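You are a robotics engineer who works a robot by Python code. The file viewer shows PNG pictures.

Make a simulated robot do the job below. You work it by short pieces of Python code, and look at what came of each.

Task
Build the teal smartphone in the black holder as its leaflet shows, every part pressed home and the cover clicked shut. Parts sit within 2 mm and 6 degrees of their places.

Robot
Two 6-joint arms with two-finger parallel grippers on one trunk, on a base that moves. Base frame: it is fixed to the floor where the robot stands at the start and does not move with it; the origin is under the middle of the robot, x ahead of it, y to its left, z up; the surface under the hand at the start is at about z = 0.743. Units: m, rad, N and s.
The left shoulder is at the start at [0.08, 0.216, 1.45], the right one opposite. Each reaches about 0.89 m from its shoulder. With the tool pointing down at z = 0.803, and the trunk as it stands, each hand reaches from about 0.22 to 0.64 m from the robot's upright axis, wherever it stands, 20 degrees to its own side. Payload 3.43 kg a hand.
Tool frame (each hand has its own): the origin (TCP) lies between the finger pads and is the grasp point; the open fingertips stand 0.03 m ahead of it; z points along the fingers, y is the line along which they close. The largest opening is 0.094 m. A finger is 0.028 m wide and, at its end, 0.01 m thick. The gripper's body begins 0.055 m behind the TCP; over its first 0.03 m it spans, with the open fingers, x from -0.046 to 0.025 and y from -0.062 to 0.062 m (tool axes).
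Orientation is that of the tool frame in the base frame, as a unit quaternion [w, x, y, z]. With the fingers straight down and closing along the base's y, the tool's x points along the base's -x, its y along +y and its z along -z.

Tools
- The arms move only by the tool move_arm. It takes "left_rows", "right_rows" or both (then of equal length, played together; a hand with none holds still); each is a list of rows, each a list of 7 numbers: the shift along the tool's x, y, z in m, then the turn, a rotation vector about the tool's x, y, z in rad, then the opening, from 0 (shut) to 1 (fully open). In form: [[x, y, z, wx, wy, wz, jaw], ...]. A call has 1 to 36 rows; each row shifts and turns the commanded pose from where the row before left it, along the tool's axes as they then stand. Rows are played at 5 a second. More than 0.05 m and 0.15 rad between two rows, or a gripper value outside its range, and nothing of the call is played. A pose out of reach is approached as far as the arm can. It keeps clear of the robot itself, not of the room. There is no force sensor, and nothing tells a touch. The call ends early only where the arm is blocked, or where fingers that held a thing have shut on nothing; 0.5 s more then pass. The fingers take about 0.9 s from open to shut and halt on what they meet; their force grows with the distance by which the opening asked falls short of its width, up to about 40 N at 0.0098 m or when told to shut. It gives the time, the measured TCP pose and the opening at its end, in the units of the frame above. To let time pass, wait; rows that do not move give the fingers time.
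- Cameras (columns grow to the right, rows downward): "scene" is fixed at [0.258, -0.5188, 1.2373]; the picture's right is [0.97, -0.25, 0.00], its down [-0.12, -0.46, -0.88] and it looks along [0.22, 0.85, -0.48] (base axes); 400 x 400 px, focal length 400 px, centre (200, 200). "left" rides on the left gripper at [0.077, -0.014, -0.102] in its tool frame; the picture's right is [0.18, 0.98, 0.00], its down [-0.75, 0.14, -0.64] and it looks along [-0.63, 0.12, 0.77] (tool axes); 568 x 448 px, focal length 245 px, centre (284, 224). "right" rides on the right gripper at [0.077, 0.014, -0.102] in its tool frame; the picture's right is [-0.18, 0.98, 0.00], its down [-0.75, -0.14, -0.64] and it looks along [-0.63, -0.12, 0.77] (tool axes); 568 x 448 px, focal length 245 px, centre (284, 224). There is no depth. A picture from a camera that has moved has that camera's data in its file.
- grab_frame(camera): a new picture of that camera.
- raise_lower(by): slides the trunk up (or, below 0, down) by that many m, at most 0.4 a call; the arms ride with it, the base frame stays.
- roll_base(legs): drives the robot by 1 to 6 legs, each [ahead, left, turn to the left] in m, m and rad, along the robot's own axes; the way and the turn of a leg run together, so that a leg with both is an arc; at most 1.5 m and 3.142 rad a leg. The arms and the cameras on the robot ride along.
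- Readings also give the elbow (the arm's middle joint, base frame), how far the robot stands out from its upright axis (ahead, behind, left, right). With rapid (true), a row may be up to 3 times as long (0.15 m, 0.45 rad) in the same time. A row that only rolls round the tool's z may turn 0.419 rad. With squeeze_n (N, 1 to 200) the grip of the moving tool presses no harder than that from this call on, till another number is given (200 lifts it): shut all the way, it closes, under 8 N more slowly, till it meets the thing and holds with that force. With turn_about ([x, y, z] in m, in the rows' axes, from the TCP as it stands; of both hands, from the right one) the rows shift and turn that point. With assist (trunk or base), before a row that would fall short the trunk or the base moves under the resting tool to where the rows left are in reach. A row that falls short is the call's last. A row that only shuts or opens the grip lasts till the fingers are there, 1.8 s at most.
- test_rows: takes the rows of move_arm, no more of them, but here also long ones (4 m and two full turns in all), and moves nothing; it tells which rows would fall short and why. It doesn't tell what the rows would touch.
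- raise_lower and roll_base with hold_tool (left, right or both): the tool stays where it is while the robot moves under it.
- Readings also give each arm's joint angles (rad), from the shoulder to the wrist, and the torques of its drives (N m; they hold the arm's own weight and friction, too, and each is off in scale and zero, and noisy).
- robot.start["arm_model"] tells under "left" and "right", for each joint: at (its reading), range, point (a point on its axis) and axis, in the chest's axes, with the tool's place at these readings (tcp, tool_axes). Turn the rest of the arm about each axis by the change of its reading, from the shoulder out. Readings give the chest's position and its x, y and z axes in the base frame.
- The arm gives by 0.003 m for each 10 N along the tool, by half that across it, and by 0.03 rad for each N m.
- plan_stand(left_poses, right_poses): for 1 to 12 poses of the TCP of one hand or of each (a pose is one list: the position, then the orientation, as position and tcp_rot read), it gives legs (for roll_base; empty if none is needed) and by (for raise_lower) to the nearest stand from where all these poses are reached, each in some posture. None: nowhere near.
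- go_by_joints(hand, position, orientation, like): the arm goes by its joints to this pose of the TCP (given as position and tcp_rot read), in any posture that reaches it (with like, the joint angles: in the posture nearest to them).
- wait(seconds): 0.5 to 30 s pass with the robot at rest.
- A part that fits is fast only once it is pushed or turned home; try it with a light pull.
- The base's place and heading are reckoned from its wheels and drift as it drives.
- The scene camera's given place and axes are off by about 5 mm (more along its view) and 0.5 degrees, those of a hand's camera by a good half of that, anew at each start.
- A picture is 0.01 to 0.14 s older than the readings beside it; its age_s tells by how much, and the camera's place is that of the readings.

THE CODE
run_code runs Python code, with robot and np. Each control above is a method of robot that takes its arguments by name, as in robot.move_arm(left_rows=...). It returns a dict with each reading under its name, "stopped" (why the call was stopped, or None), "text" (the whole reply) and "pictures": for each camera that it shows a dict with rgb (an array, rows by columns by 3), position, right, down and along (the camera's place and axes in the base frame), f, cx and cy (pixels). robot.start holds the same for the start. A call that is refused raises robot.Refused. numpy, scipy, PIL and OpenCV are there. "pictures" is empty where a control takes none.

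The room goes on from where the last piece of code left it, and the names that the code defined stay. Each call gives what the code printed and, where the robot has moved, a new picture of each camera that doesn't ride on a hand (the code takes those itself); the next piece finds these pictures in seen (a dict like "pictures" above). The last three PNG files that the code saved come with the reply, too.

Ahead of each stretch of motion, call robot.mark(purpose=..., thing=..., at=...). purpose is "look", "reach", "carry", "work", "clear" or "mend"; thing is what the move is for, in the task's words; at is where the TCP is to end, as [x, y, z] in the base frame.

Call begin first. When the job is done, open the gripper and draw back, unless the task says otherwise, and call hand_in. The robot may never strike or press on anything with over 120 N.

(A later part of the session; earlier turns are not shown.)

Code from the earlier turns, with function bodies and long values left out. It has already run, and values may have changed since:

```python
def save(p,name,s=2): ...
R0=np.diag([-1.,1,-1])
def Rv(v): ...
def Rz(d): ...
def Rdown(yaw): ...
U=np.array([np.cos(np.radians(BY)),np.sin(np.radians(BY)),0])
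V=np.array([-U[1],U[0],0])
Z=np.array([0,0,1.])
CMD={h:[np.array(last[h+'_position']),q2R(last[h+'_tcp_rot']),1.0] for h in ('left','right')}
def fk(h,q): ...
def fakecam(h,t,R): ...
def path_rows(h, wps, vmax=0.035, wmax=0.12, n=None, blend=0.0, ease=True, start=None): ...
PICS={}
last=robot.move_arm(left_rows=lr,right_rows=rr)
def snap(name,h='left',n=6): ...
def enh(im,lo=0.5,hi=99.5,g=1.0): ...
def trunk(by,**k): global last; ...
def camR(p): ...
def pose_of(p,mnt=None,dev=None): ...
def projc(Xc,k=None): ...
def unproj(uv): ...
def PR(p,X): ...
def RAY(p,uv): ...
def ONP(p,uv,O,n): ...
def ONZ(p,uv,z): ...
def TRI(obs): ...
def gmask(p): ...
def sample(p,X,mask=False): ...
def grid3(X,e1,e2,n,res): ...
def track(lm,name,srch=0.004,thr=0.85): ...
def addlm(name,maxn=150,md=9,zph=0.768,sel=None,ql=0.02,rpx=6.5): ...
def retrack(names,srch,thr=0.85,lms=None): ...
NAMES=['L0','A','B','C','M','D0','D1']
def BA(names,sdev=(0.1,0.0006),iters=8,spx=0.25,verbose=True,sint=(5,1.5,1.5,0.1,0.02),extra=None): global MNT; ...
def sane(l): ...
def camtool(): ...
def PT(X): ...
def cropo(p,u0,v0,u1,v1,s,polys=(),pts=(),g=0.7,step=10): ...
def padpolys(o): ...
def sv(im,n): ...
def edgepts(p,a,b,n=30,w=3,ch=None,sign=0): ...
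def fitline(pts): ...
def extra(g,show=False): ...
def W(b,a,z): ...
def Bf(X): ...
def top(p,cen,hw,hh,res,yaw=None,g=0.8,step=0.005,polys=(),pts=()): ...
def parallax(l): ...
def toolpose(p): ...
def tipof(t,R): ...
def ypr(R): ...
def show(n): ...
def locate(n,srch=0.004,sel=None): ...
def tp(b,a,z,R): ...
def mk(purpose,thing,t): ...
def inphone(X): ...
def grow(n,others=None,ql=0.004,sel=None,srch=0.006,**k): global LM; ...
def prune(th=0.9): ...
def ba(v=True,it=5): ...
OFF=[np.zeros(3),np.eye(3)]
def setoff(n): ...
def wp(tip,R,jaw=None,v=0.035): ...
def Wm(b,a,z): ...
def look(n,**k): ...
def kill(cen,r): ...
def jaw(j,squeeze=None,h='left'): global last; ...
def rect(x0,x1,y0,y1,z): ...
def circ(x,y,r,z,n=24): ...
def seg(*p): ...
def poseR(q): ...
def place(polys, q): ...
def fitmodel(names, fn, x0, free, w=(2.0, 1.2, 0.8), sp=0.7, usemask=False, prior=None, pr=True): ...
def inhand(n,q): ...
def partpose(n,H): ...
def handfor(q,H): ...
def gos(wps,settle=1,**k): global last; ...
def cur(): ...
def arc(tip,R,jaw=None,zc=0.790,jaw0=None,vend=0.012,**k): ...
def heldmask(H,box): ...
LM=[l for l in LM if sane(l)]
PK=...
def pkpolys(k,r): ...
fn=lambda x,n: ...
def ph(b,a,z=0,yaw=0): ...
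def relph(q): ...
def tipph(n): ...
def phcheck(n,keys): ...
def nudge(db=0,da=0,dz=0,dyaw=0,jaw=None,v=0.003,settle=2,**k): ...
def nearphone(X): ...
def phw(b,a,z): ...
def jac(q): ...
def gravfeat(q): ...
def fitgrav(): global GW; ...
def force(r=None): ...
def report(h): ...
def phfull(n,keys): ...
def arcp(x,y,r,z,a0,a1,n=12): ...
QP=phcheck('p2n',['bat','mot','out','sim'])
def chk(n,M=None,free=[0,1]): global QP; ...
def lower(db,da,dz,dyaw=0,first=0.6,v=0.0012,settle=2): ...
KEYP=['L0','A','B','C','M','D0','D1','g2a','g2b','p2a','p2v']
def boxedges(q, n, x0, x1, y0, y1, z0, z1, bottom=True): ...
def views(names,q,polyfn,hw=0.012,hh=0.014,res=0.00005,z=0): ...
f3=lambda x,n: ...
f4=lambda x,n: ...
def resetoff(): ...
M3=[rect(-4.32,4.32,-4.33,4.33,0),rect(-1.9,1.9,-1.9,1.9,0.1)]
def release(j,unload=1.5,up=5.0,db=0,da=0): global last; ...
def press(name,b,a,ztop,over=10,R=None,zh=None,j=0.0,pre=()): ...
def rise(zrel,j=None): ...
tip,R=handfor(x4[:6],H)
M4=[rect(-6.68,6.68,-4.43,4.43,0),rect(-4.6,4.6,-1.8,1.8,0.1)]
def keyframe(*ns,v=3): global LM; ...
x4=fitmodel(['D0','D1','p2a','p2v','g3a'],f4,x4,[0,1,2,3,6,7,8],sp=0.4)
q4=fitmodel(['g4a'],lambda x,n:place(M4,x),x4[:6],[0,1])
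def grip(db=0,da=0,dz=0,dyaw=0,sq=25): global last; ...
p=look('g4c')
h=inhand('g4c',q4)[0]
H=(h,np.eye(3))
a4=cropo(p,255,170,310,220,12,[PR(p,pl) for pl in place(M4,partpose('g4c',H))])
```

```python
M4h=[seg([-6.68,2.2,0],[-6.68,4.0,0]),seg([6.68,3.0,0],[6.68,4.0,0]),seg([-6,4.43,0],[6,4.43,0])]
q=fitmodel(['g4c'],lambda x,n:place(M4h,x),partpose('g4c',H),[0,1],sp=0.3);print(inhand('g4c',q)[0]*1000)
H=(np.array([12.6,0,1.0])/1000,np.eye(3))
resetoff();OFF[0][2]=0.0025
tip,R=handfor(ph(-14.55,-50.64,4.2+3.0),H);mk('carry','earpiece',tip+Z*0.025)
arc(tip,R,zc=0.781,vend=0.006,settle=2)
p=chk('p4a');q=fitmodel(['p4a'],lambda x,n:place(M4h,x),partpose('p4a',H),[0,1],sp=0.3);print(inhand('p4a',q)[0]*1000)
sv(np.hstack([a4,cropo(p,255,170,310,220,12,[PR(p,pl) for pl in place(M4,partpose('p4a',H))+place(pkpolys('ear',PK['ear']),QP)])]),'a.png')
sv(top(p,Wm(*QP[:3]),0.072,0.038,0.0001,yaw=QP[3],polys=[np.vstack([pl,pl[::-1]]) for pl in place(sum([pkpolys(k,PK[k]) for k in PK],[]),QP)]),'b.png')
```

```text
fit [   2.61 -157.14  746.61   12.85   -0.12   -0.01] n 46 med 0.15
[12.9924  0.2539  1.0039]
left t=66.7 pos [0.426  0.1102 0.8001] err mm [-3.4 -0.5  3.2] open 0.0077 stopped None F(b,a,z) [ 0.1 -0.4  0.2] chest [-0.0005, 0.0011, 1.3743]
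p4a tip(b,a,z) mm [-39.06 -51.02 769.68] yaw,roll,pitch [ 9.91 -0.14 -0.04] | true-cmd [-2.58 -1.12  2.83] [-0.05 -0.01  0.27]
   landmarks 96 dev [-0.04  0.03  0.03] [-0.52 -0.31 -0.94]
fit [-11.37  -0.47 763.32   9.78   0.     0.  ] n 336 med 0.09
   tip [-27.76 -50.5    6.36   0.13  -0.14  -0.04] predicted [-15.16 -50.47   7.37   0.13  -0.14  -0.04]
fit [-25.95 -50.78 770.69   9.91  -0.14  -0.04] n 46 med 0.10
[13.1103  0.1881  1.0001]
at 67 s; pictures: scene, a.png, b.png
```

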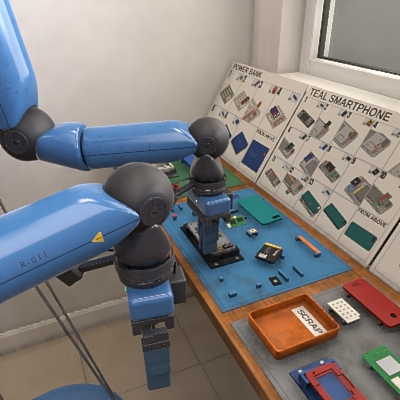

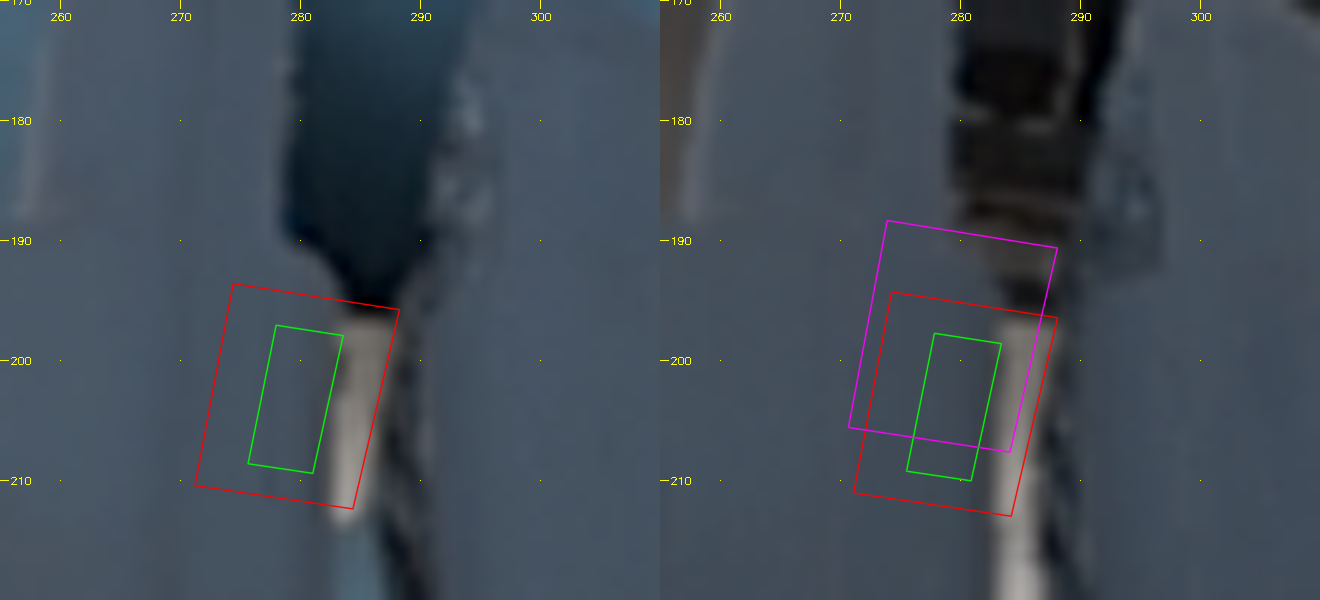

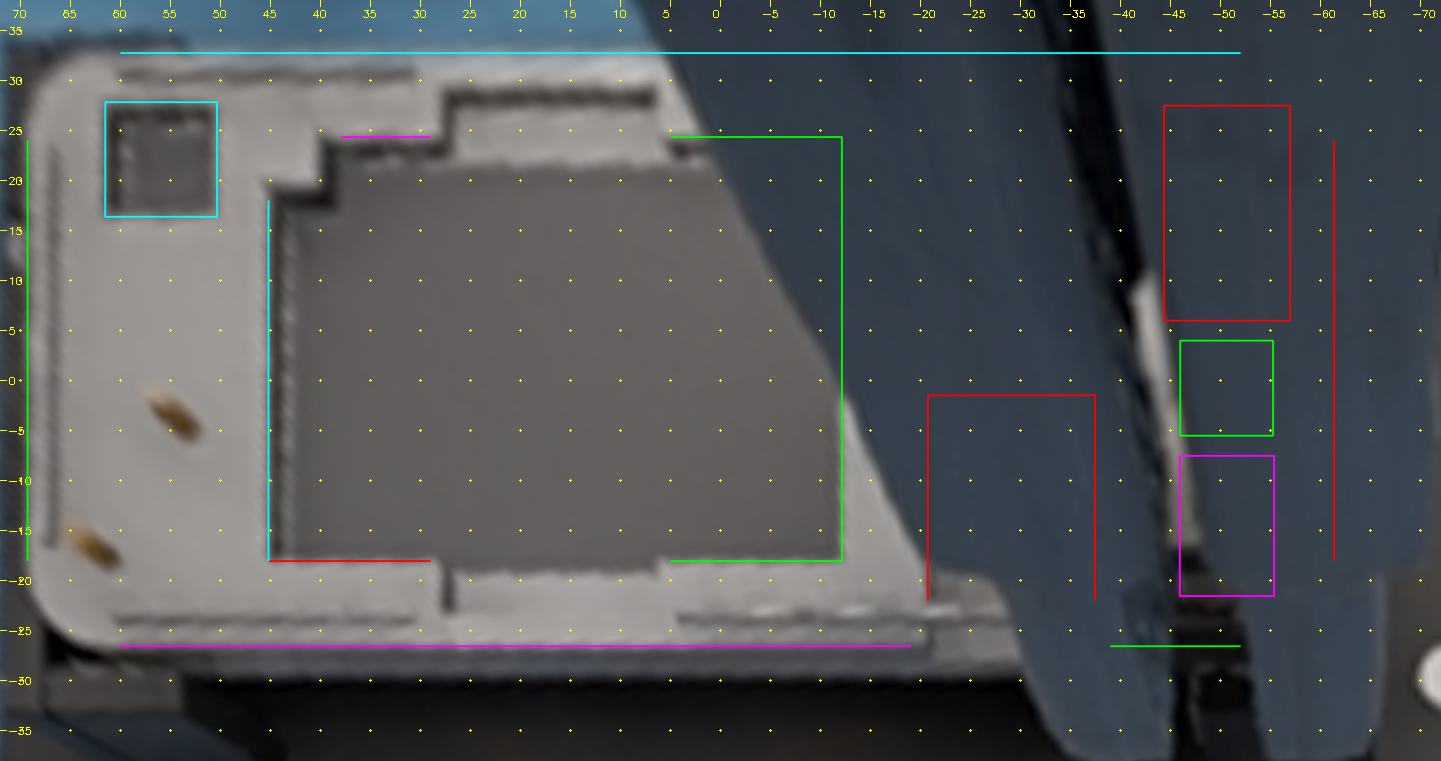

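```python
H=(np.array([12.9,0.1,1.0])/1000,np.eye(3))
lower(0.15,-0.05,5.2,first=0.5);p=chk('p4b',M4h)
```

```text
left t=68.2 pos [0.4271 0.1105 0.7946] err mm [-2.5 -0.2  2.9] open 0.0077 stopped None F(b,a,z) [0.3 0.2 1.1] chest [-0.0008, 0.0011, 1.3743]
p4b tip(b,a,z) mm [-38.7  -50.92 765.09] yaw,roll,pitch [ 9.94 -0.11 -0.11] | true-cmd [-2.37 -0.98  3.43] [-0.01 -0.07  0.3 ]
   landmarks 92 dev [0.03 0.04 0.01] [-0.21  0.72 -0.63]
fit [-11.45  -0.59 763.47   9.85   0.     0.  ] n 326 med 0.10
   tip [-27.38 -50.25   1.61   0.1   -0.11  -0.11] predicted [-14.48 -50.13   2.64   0.1   -0.11  -0.11]
   seen [-14.31 -50.04   2.64   0.1   -0.11  -0.11]
at 68 s; pictures: scene
```

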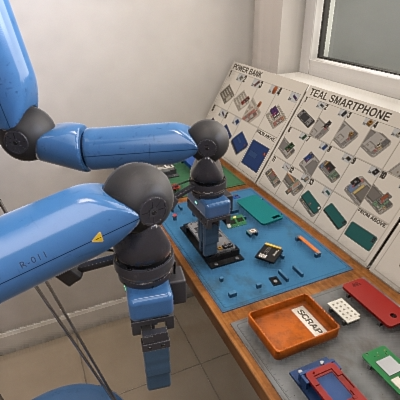

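```python
mk('clear','earpiece',np.array(last['left_position'])+Z*0.004)
release(0.165,0.4,4.0);p=chk('p4c')
q=fitmodel(['p4c'],lambda x,n:place(M4,x),np.r_[ph(-14.55,-50.64,1.9),0,0],[0,1,3]);print(relph(q))
sv(cropo(p,255,175,310,235,12,[PR(p,pl) for pl in place(M4,ph(-14.55,-50.64,1.9))+place(pkpolys('ear',PK['ear']),QP)+place(M3,ph(-0.77,-50.62,2.9))]),'a.png')
def Rt(yaw,roll=0,pitch=0): return poseR([0,0,0,yaw,roll,pitch])@R0
r=relph(q)
if abs(r[0]+14.55)<0.8 and abs(r[1]+50.6)<0.9:
    OFF0=(U*-2.2+V*-1.1+Z*2.4)/1000;resetoff();mk('work','earpiece',phw(-26.5,-50.3,32))
    p=press('p4d',-26.5,-50.3,2.5,over=10,R=Rt(QP[3],0,2.5))
```

```text
left t=70.2 pos [0.4264 0.1113 0.7996] err mm [-3.2  0.6  3.5] open 0.0161 stopped None F(b,a,z) [ 0.1 -0.  -0.1] chest [-0.0005, 0.0012, 1.3743]
p4c tip(b,a,z) mm [-39.54 -50.54 768.45] yaw,roll,pitch [ 9.94 -0.09 -0.07] | true-cmd [-3.21 -0.6   2.4 ] [-0.   -0.03  0.3 ]
   landmarks 97 dev [-0.04 -0.08  0.02] [ 0.09 -0.47 -1.62]
fit [-11.47   0.2  763.45   9.78   0.     0.  ] n 318 med 0.07
   tip [-28.14 -50.7    5.     0.16  -0.09  -0.07] predicted [-15.24 -50.57   6.01   0.16  -0.09  -0.07]
fit [-25.84 -49.79 765.35   8.19   0.     0.  ] n 71 med 0.14
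[-14.44 -49.97   1.9   -1.59   0.     0.  ]
left t=73.1 pos [0.4288 0.111  0.7975] err mm [-2.5 -0.9 14. ] open 0.0 stopped None F(b,a,z) [-2.7  2.5 21.1] chest [-0.0042, -0.0011, 1.3738]
p4d tip(b,a,z) mm [-37.79 -49.17 765.95] yaw,roll,pitch [9.72 0.03 1.98] | true-cmd [-2.09 -0.14 12.4 ] [ 0.2  -0.46  0.1 ]
   landmarks 100 dev [-0.1  -0.01  0.06] [ 0.42 -0.44 -0.18]
fit [-11.32   0.32 763.2    9.8    0.     0.  ] n 363 med 0.10
   tip [-26.56 -49.44   2.75  -0.08   0.03   1.98] predicted [-13.63 -49.36   3.31  -0.08   0.03   1.98]
at 73 s; pictures: scene, a.png
```

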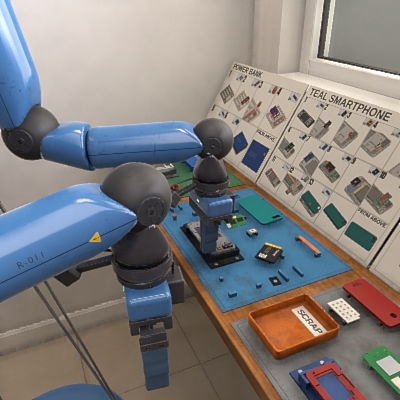

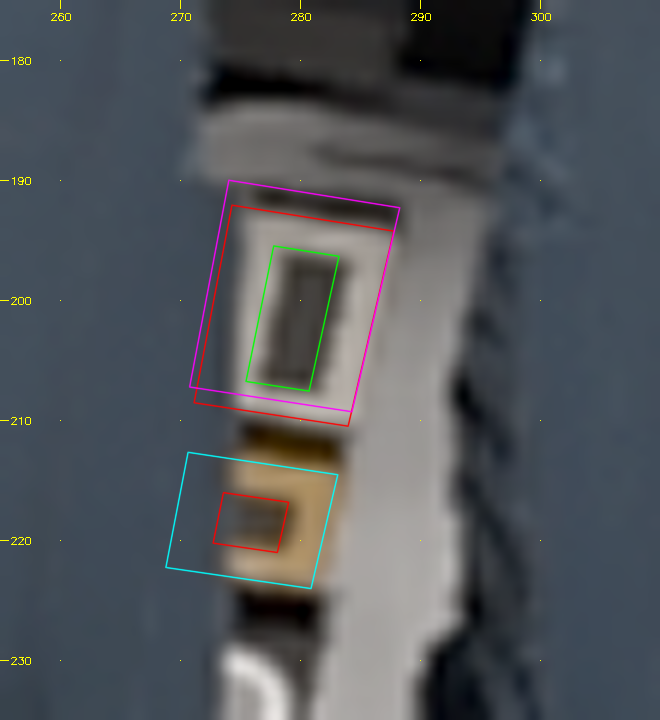

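```python
def phcheck(n,keys):
    q=QP.copy();q[2]=763.13
    return fitmodel([n],lambda x,n:place(sum([pkpolys(k,PK[k]) for k in keys],[]),x),q,[0,1,3],usemask=True,w=(1.5,1.0,0.7))
X=Bf(TRI([('D1',456,108),('D0',412.7,86),('L0',201,150)])[0])*1000;print(X)
q50=np.r_[X,9.7,0,0]
def f5(x,n):
    c=poseR(q50).T@(pose_of(PICS[n])[0]-Wm(*q50[:3]));a=np.degrees(np.arctan2(c[1],c[0]))
    return place([circ(0,0,x[6],0),circ(0,0,x[7],0.1),arcp(0,0,x[6],-x[8],a-60,a+60)],x)
x5=fitmodel(['D0','D1'],f5,np.r_[q50,5.3,3.8,3.5],[0,1,6,7,8],sp=0.4)
sv(views(['D0','D1','L0'],x5,lambda n:f5(x5,n)),'a.png')
```

```text
[-44.0551 128.8144 754.9372]
fit [-44.05 128.5  754.94   9.7    0.     0.     4.9    4.87  -0.26] n 255 med 0.17
at 73 s; pictures: a.png
```

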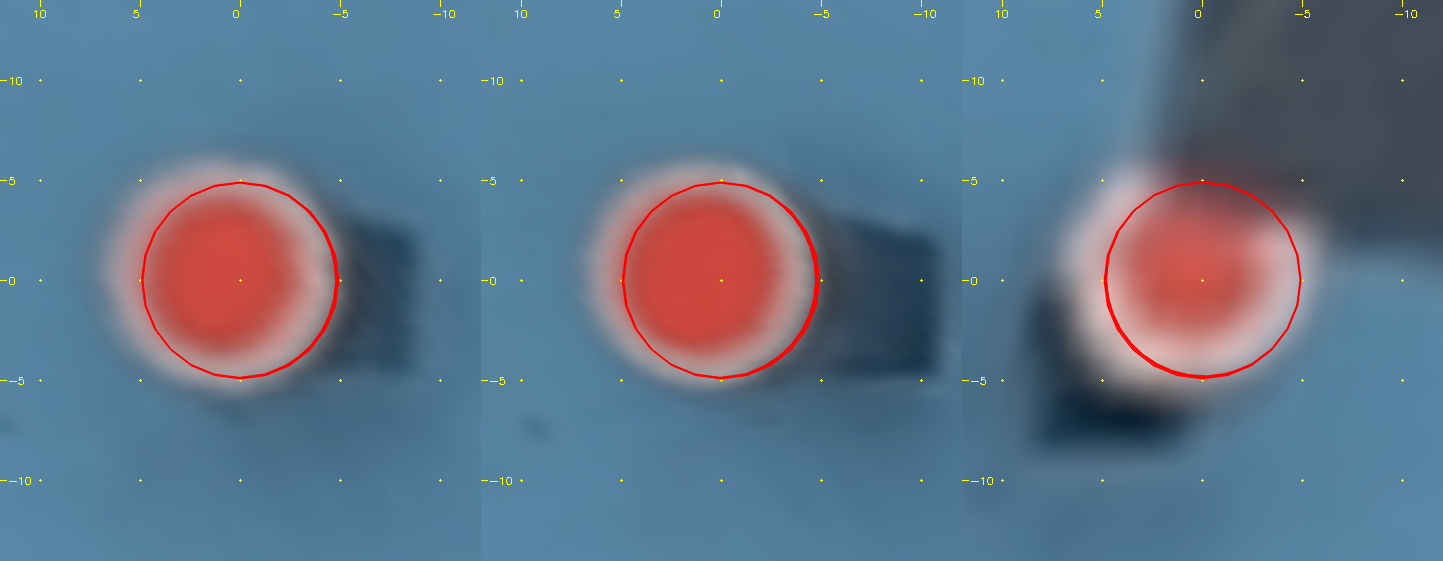

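```python
tip=Wm(-42,129.3,759);mk('reach','vibration motor',Wm(-42,129.3,783))
rise(9)
arc(tip,Rdown(9.7),0.2,zc=0.779,vend=0.009,settle=2)
p=look('g5a');keyframe('g5a',v=2)
def fitg(names,fn,x0,free,**k):
    # fit on the green channel only (no colour fringes)
    keep={n:PICS[n]['rgb'] for n in names}
    try:
        for n in names: PICS[n]['rgb']=np.repeat(keep[n][...,1:2],3,2)
        return fitmodel(names,fn,x0,free,**k)
    finally:
        for n in names: PICS[n]['rgb']=keep[n]
x5=fitg(['D0','D1','g5a'],lambda x,n:place([circ(0,0,x[6],0)],x),[-43.8,129.3,754.8,9.7,0,0,4.0],[0,1,2,6],w=(1,0.8,0.8),sp=0.4)
sv(views(['D0','D1','g5a'],x5,lambda n:place([circ(0,0,x5[6],0),circ(0,0,5.3,-4)],x5)),'a.png');save(p,'b.png')
```

```text
left t=74.2 pos [0.4297 0.1108 0.8036] err mm [-1.6 -1.1  3.8] open 0.0 stopped None F(b,a,z) [-0.4  0.2  0.8] chest [-0.0002, -0.0008, 1.374]
left t=76.4 pos [0.3928 0.2885 0.7893] err mm [-3.   0.6  2.7] open 0.0184 stopped None F(b,a,z) [ 0.2  0.3 -0.9] chest [0.0003, -0.0006, 1.3741]
g5a tip(b,a,z) mm [-42.69 130.51 759.07] yaw,roll,pitch [ 9.53 -0.3   0.05] | true-cmd [-2.89  0.11  2.47] [-0.22  0.05 -0.01]
   landmarks 34 dev [0.05 0.13 0.13] [-0.53  1.2   0.21]
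K [244.899  284.0194 223.9963   0.       0.    ] +- [0.02   0.0491 0.0496 0.     0.    ]
mount deg [ 0.11 -0.06  0.12] +- [0.07 0.08 0.03] mm [ 0.72 -1.24  0.03] +- [0.23 0.28 0.56]
g4a 137 med px 0.06 [ 0.01  0.01 -0.01] [-0.13 -0.55 -0.16]
g5a 67 med px 0.06 [0.05 0.12 0.12] [-0.4   1.02  0.18]
g5a tip(b,a,z) mm [-42.57 130.29 759.05] yaw,roll,pitch [ 9.52 -0.3   0.04] | true-cmd [-2.77 -0.11  2.45] [-0.22  0.04 -0.02]
fit [-43.77 128.84 755.79   9.7    0.     0.     4.03] n 148 med 0.10
at 76 s; pictures: scene, a.png, b.png
```

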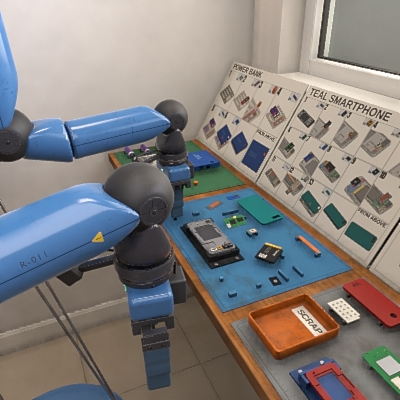

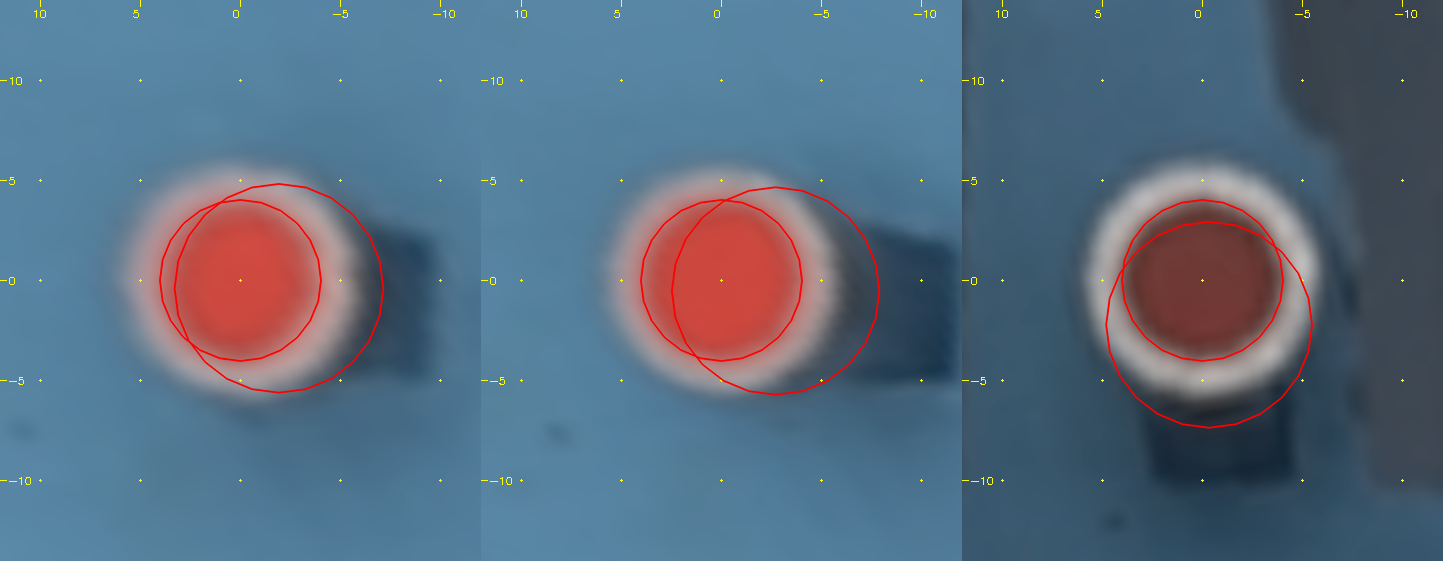

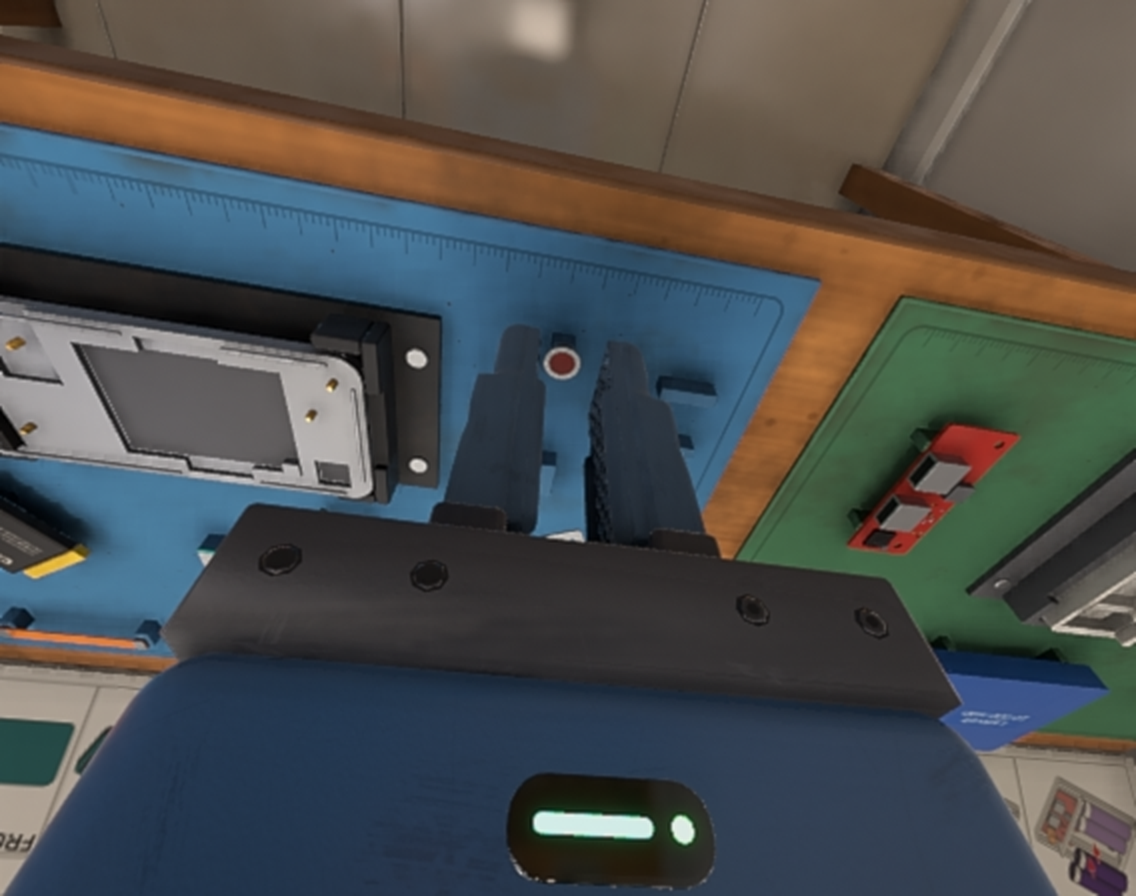

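```python
x5[2]=755.5;M5=[circ(0,0,4.0,0.0),circ(0,0,5.5,0)]
q5=fitmodel(['g5a'],lambda x,n:place(M5,x),x5[:6],[0,1],w=(0.9,0.7));kill(Wm(*q5[:3]),0.012)
grip(-0.6,-1.3,-5.6,sq=20);p=look('g5b')
q=fitmodel(['g5b'],lambda x,n:place(M5[:1],x),q5,[0,1],w=(1.2,0.8))
H=(inhand('g5b',q)[0],np.eye(3));print(H[0]*1000,inhand('g5b',q5)[0]*1000)
HM=heldmask(H,[-7,7,-7,7,-5,0])
a5=cropo(p,255,155,310,205,12,[PR(p,pl) for pl in place(M5,partpose('g5b',H))]);sv(a5,'a.png')
```

```text
fit [-43.61 128.88 755.5    9.7    0.     0.  ] n 74 med 0.30
left t=78.4 pos [0.393  0.2868 0.7838] err mm [-2.4  0.3  2.8] open 0.0098 stopped None F(b,a,z) [-0.2 -0.  -0. ] chest [0.0002, -0.0007, 1.3741]
g5b tip(b,a,z) mm [-43.23 129.   753.86] yaw,roll,pitch [ 9.54 -0.3  -0.03] | true-cmd [-2.83 -0.1   2.86] [-0.21 -0.03 -0.  ]
   landmarks 59 dev [-0.   -0.02  0.01] [ 0.02 -0.03 -0.71]
fit [-42.85 129.48 755.5    9.7    0.     0.  ] n 20 med 0.06
[0.3865 0.481  1.6399] [-0.376  -0.1263  1.6372]
at 78 s; pictures: scene, a.png
```

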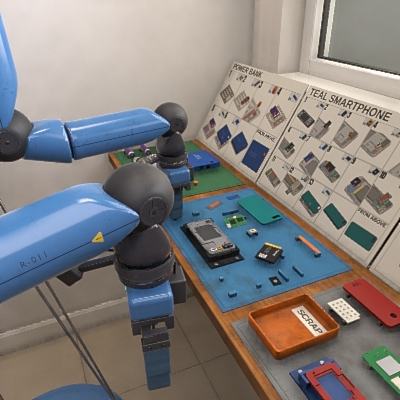

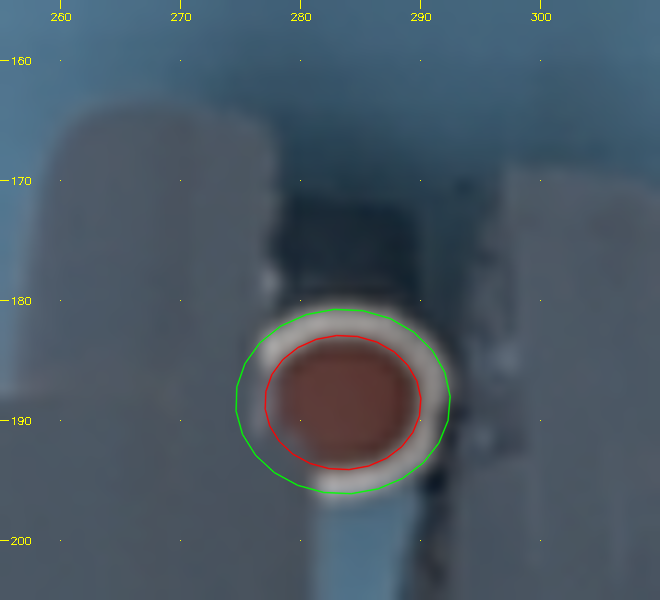

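```python
H=(np.array([-0.2,0.25,2.65])/1000,np.eye(3))
OFF0=(U*-2.5+V*-0.6+Z*2.4)/1000;resetoff();OFF[1]=Rv(np.radians([-0.1,0,0.1]))
tip,R=handfor(ph(22.1-1.5,55.93,4.5+2.8),H);mk('carry','vibration motor',tip+Z*0.025)
arc(tip,R,zc=0.781,vend=0.006,settle=2)
KEYS=['bat','out','sim'];p=chk('p5a',M5[:1])
sv(np.hstack([a5,cropo(p,255,155,310,205,12,[PR(p,pl) for pl in place(M5,partpose('p5a',H))+place(pkpolys('mot',PK['mot']),QP)])]),'a.png')
def phview(p,polys=(),keys=None): return top(p,Wm(*QP[:3]),0.072,0.038,0.0001,yaw=QP[3],polys=[np.vstack([pl,pl[::-1]]) for pl in list(polys)+place(sum([pkpolys(k,PK[k]) for k in (KEYS if keys is None else keys)],[]),QP)])
sv(phview(p),'b.png')
```

```text
left t=80.5 pos [0.4555 0.2255 0.7978] err mm [-3.7  1.7  2.4] open 0.0098 stopped None F(b,a,z) [ 0.5  0.  -0.8] chest [0.0003, -0.0007, 1.3741]
p5a tip(b,a,z) mm [  8.89  56.6  767.12] yaw,roll,pitch [ 9.56 -0.13  0.01] | true-cmd [-2.99 -0.03  1.67] [-0.23 -0.02 -0.14]
   landmarks 95 dev [0.01 0.04 0.  ] [ 0.05 -0.39  0.56]
fit [-11.27   0.17 763.13   9.71   0.     0.  ] n 525 med 0.19
   tip [20.17 56.43  3.99 -0.15 -0.13  0.01] predicted [19.97 56.69  6.64 -0.15 -0.13  0.01]
   seen [19.98 56.82  6.64 -0.15 -0.13  0.01]
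at 81 s; pictures: scene, a.png, b.png
```

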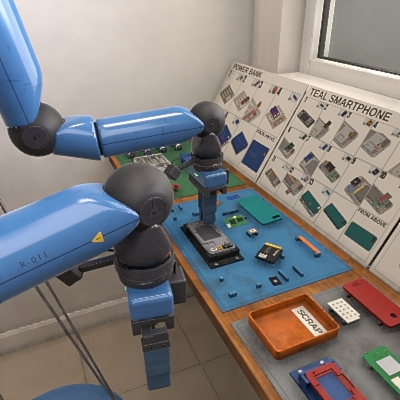

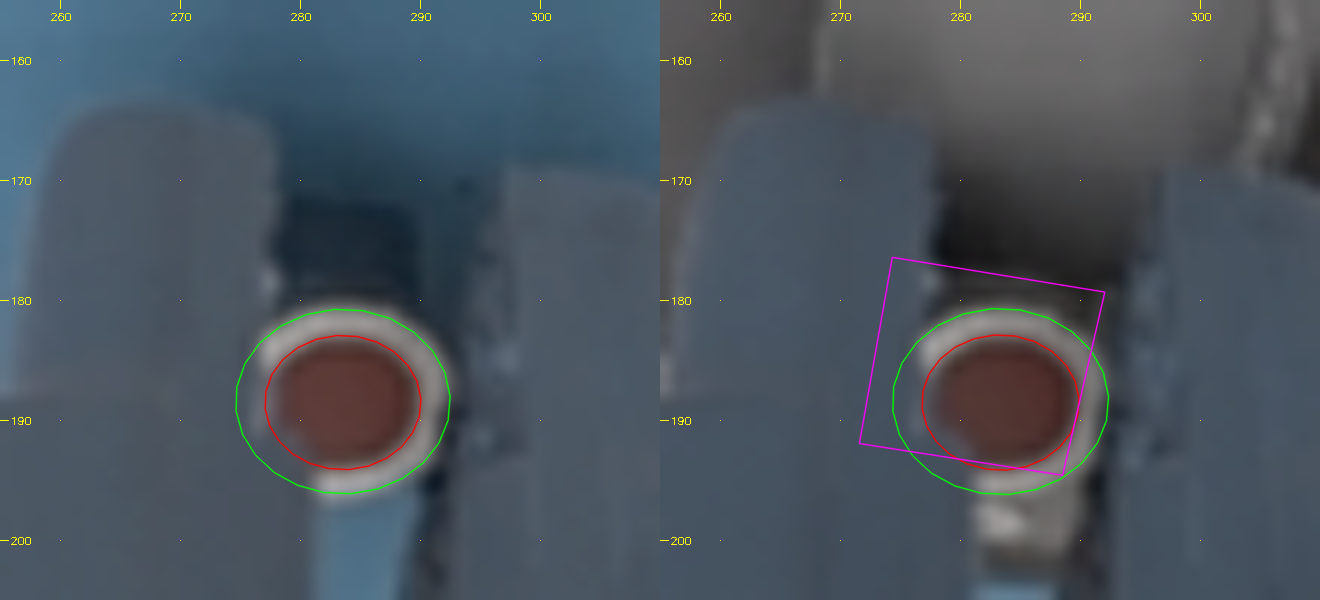

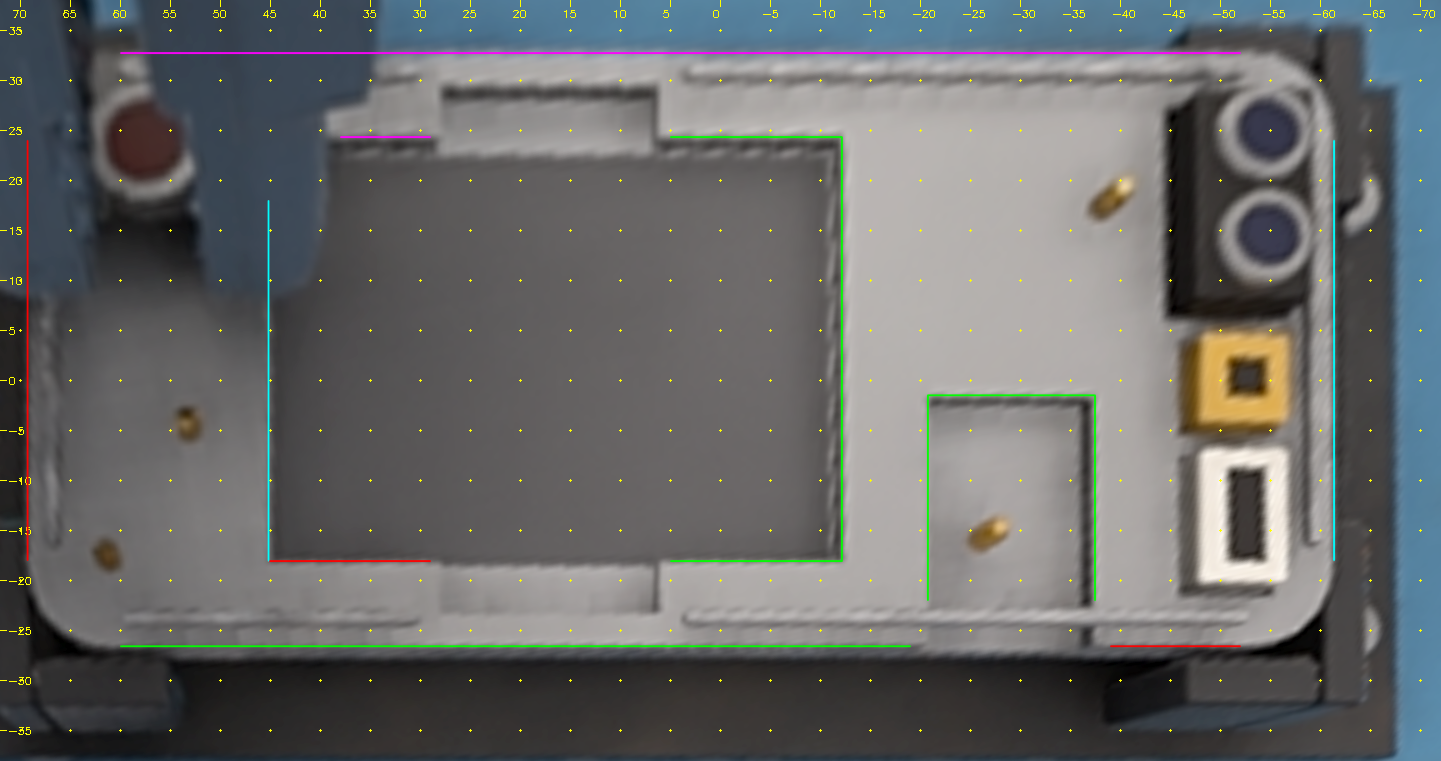

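```python
nudge(1.7,-0.6,-1.0,v=0.0012);p=chk('p5b',M5[:1])
```

```text
left t=81.4 pos [0.4581 0.2245 0.7971] err mm [-2.8  1.   2.7] open 0.0098 stopped None F(b,a,z) [ 0.3  0.1 -0.2] chest [0.0003, -0.0007, 1.3741]
p5b tip(b,a,z) mm [ 10.66  55.94 766.75] yaw,roll,pitch [ 9.55 -0.13  0.02] | true-cmd [-2.92 -0.09  2.31] [-0.23 -0.01 -0.15]
   landmarks 93 dev [-0.04  0.07  0.  ] [ 0.33 -0.24 -0.09]
fit [-11.26   0.16 763.13   9.73   0.     0.  ] n 535 med 0.20
   tip [21.95 55.77  3.62 -0.17 -0.13  0.02] predicted [21.75 56.03  6.27 -0.17 -0.13  0.02]
   seen [21.75 56.18  6.27 -0.17 -0.13  0.02]
at 81 s; pictures: scene
```

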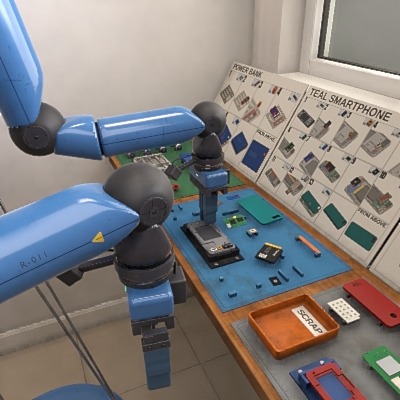

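```python
lower(0.1,0,2.7,first=0.5);p=chk('p5c',M5[:1])
sv(cropo(p,255,155,310,205,12,[PR(p,pl) for pl in place(M5,partpose('p5c',H))+place(pkpolys('mot',PK['mot']),QP)]),'a.png')
```

```text
left t=82.5 pos [0.4576 0.2234 0.7958] err mm [-3.4 -0.1  4.1] open 0.0098 stopped None F(b,a,z) [0.2 0.2 2. ] chest [-0.0001, -0.0008, 1.3741]
p5c tip(b,a,z) mm [ 10.65  55.96 765.05] yaw,roll,pitch [ 9.55 -0.11 -0.01] | true-cmd [-3.03 -0.07  3.3 ] [-0.21 -0.03 -0.15]
   landmarks 88 dev [ 0.01 -0.    0.1 ] [ 0.27  0.12 -0.24]
fit [-11.25   0.14 763.13   9.71   0.     0.  ] n 529 med 0.16
   tip [21.91 55.82  1.92 -0.15 -0.11 -0.01] predicted [21.71 56.07  4.57 -0.15 -0.11 -0.01]
   seen [21.72 56.2   4.57 -0.15 -0.11 -0.01]
at 83 s; pictures: scene, a.png
```

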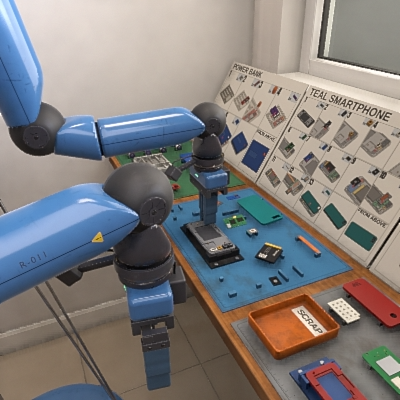

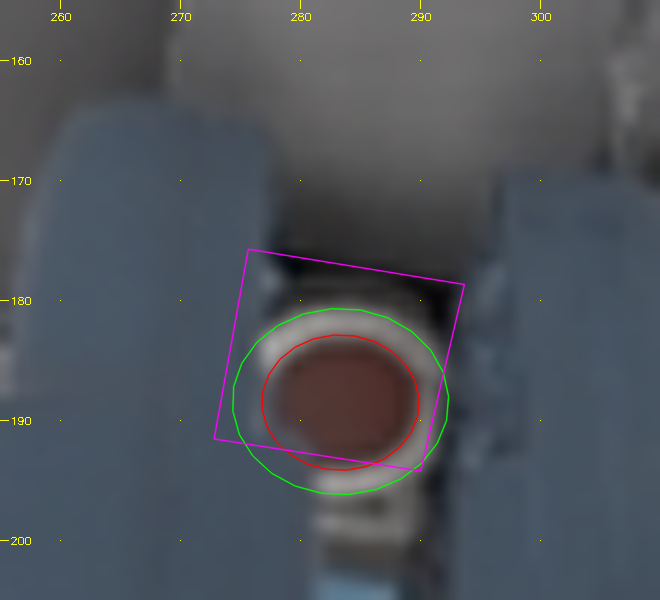

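```python
mk('clear','vibration motor',np.array(last['left_position'])+Z*0.004)
release(0.17,0.6,4.0);p=chk('p5d')
q=fitmodel(['p5d'],lambda x,n:place(M5[:1],x),np.r_[ph(22.1,55.93,2.2),0,0],[0,1]);print(relph(q))
sv(cropo(p,255,155,310,205,12,[PR(p,pl) for pl in place(M5,ph(22.1,55.93,2.2))+place(pkpolys('mot',PK['mot']),QP)]),'a.png')
```

```text
left t=84.4 pos [0.4593 0.2227 0.7976] err mm [-1.7 -0.8  1.3] open 0.0159 stopped None F(b,a,z) [ 0.5 -0.4 -0.1] chest [0.0002, -0.0001, 1.3739]
p5d tip(b,a,z) mm [ 11.89  55.48 767.79] yaw,roll,pitch [ 9.83 -0.1  -0.03] | true-cmd [-1.79 -0.55  1.45] [-0.19 -0.05  0.13]
   landmarks 88 dev [-0.08  0.03  0.04] [ 1.15 -0.34 -0.82]
fit [-11.25   0.16 763.13   9.68   0.     0.  ] n 538 med 0.20
   tip [23.12 55.33  4.66  0.15 -0.1  -0.03] predicted [22.92 55.58  7.31  0.15 -0.1  -0.03]
fit [ 10.91  56.25 765.33   9.68   0.     0.  ] n 26 med 0.13
[22.14 56.09  2.2   0.    0.    0.  ]
at 84 s; pictures: scene, a.png
```

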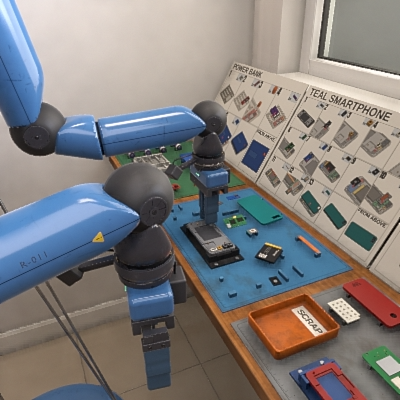

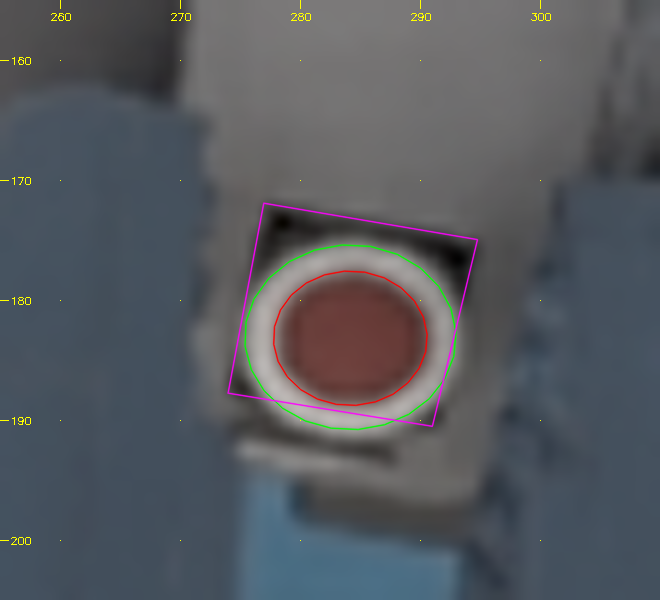

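```python
OFF0=(U*-2.4+V*-0.3+Z*2.2)/1000;resetoff();mk('work','vibration motor',phw(13.5,54.3,32))
p=press('p5e',13.5,54.3,2.5,over=10,R=Rt(QP[3],0,0.6))
sv(np.hstack([cropo(PICS['M'],305,0,380,100,7),cropo(PICS['g2a'],375,155,480,255,7)]),'a.png')
sv(np.hstack([cropo(PICS['g2b'],390,180,500,270,6),cropo(PICS['p2a'],345,225,410,285,9)]),'b.png')
sv(np.hstack([cropo(PICS['g4a'],445,280,525,340,9),cropo(PICS['S2'],215,205,255,235,18)]),'c.png')
```

```text
left t=86.9 pos [0.4518 0.2192 0.7959] err mm [-0.9 -1.7 12.5] open 0.0 stopped None F(b,a,z) [-1.   0.7 17.8] chest [-0.0035, -0.0018, 1.3751]
p5e tip(b,a,z) mm [  2.95  53.33 765.02] yaw,roll,pitch [ 9.48 -0.07 -0.02] | true-cmd [-1.71 -1.43 11.59] [ 0.11 -0.57 -0.04]
   landmarks 100 dev [0.01 0.09 0.04] [ 0.38 -0.88  0.21]
fit [-11.27   0.26 763.13   9.67   0.     0.  ] n 506 med 0.21
   tip [14.2  53.08  1.89 -0.18 -0.07 -0.02] predicted [14.   53.33  4.54 -0.18 -0.07 -0.02]
at 87 s; pictures: scene, a.png, b.png, c.png
```

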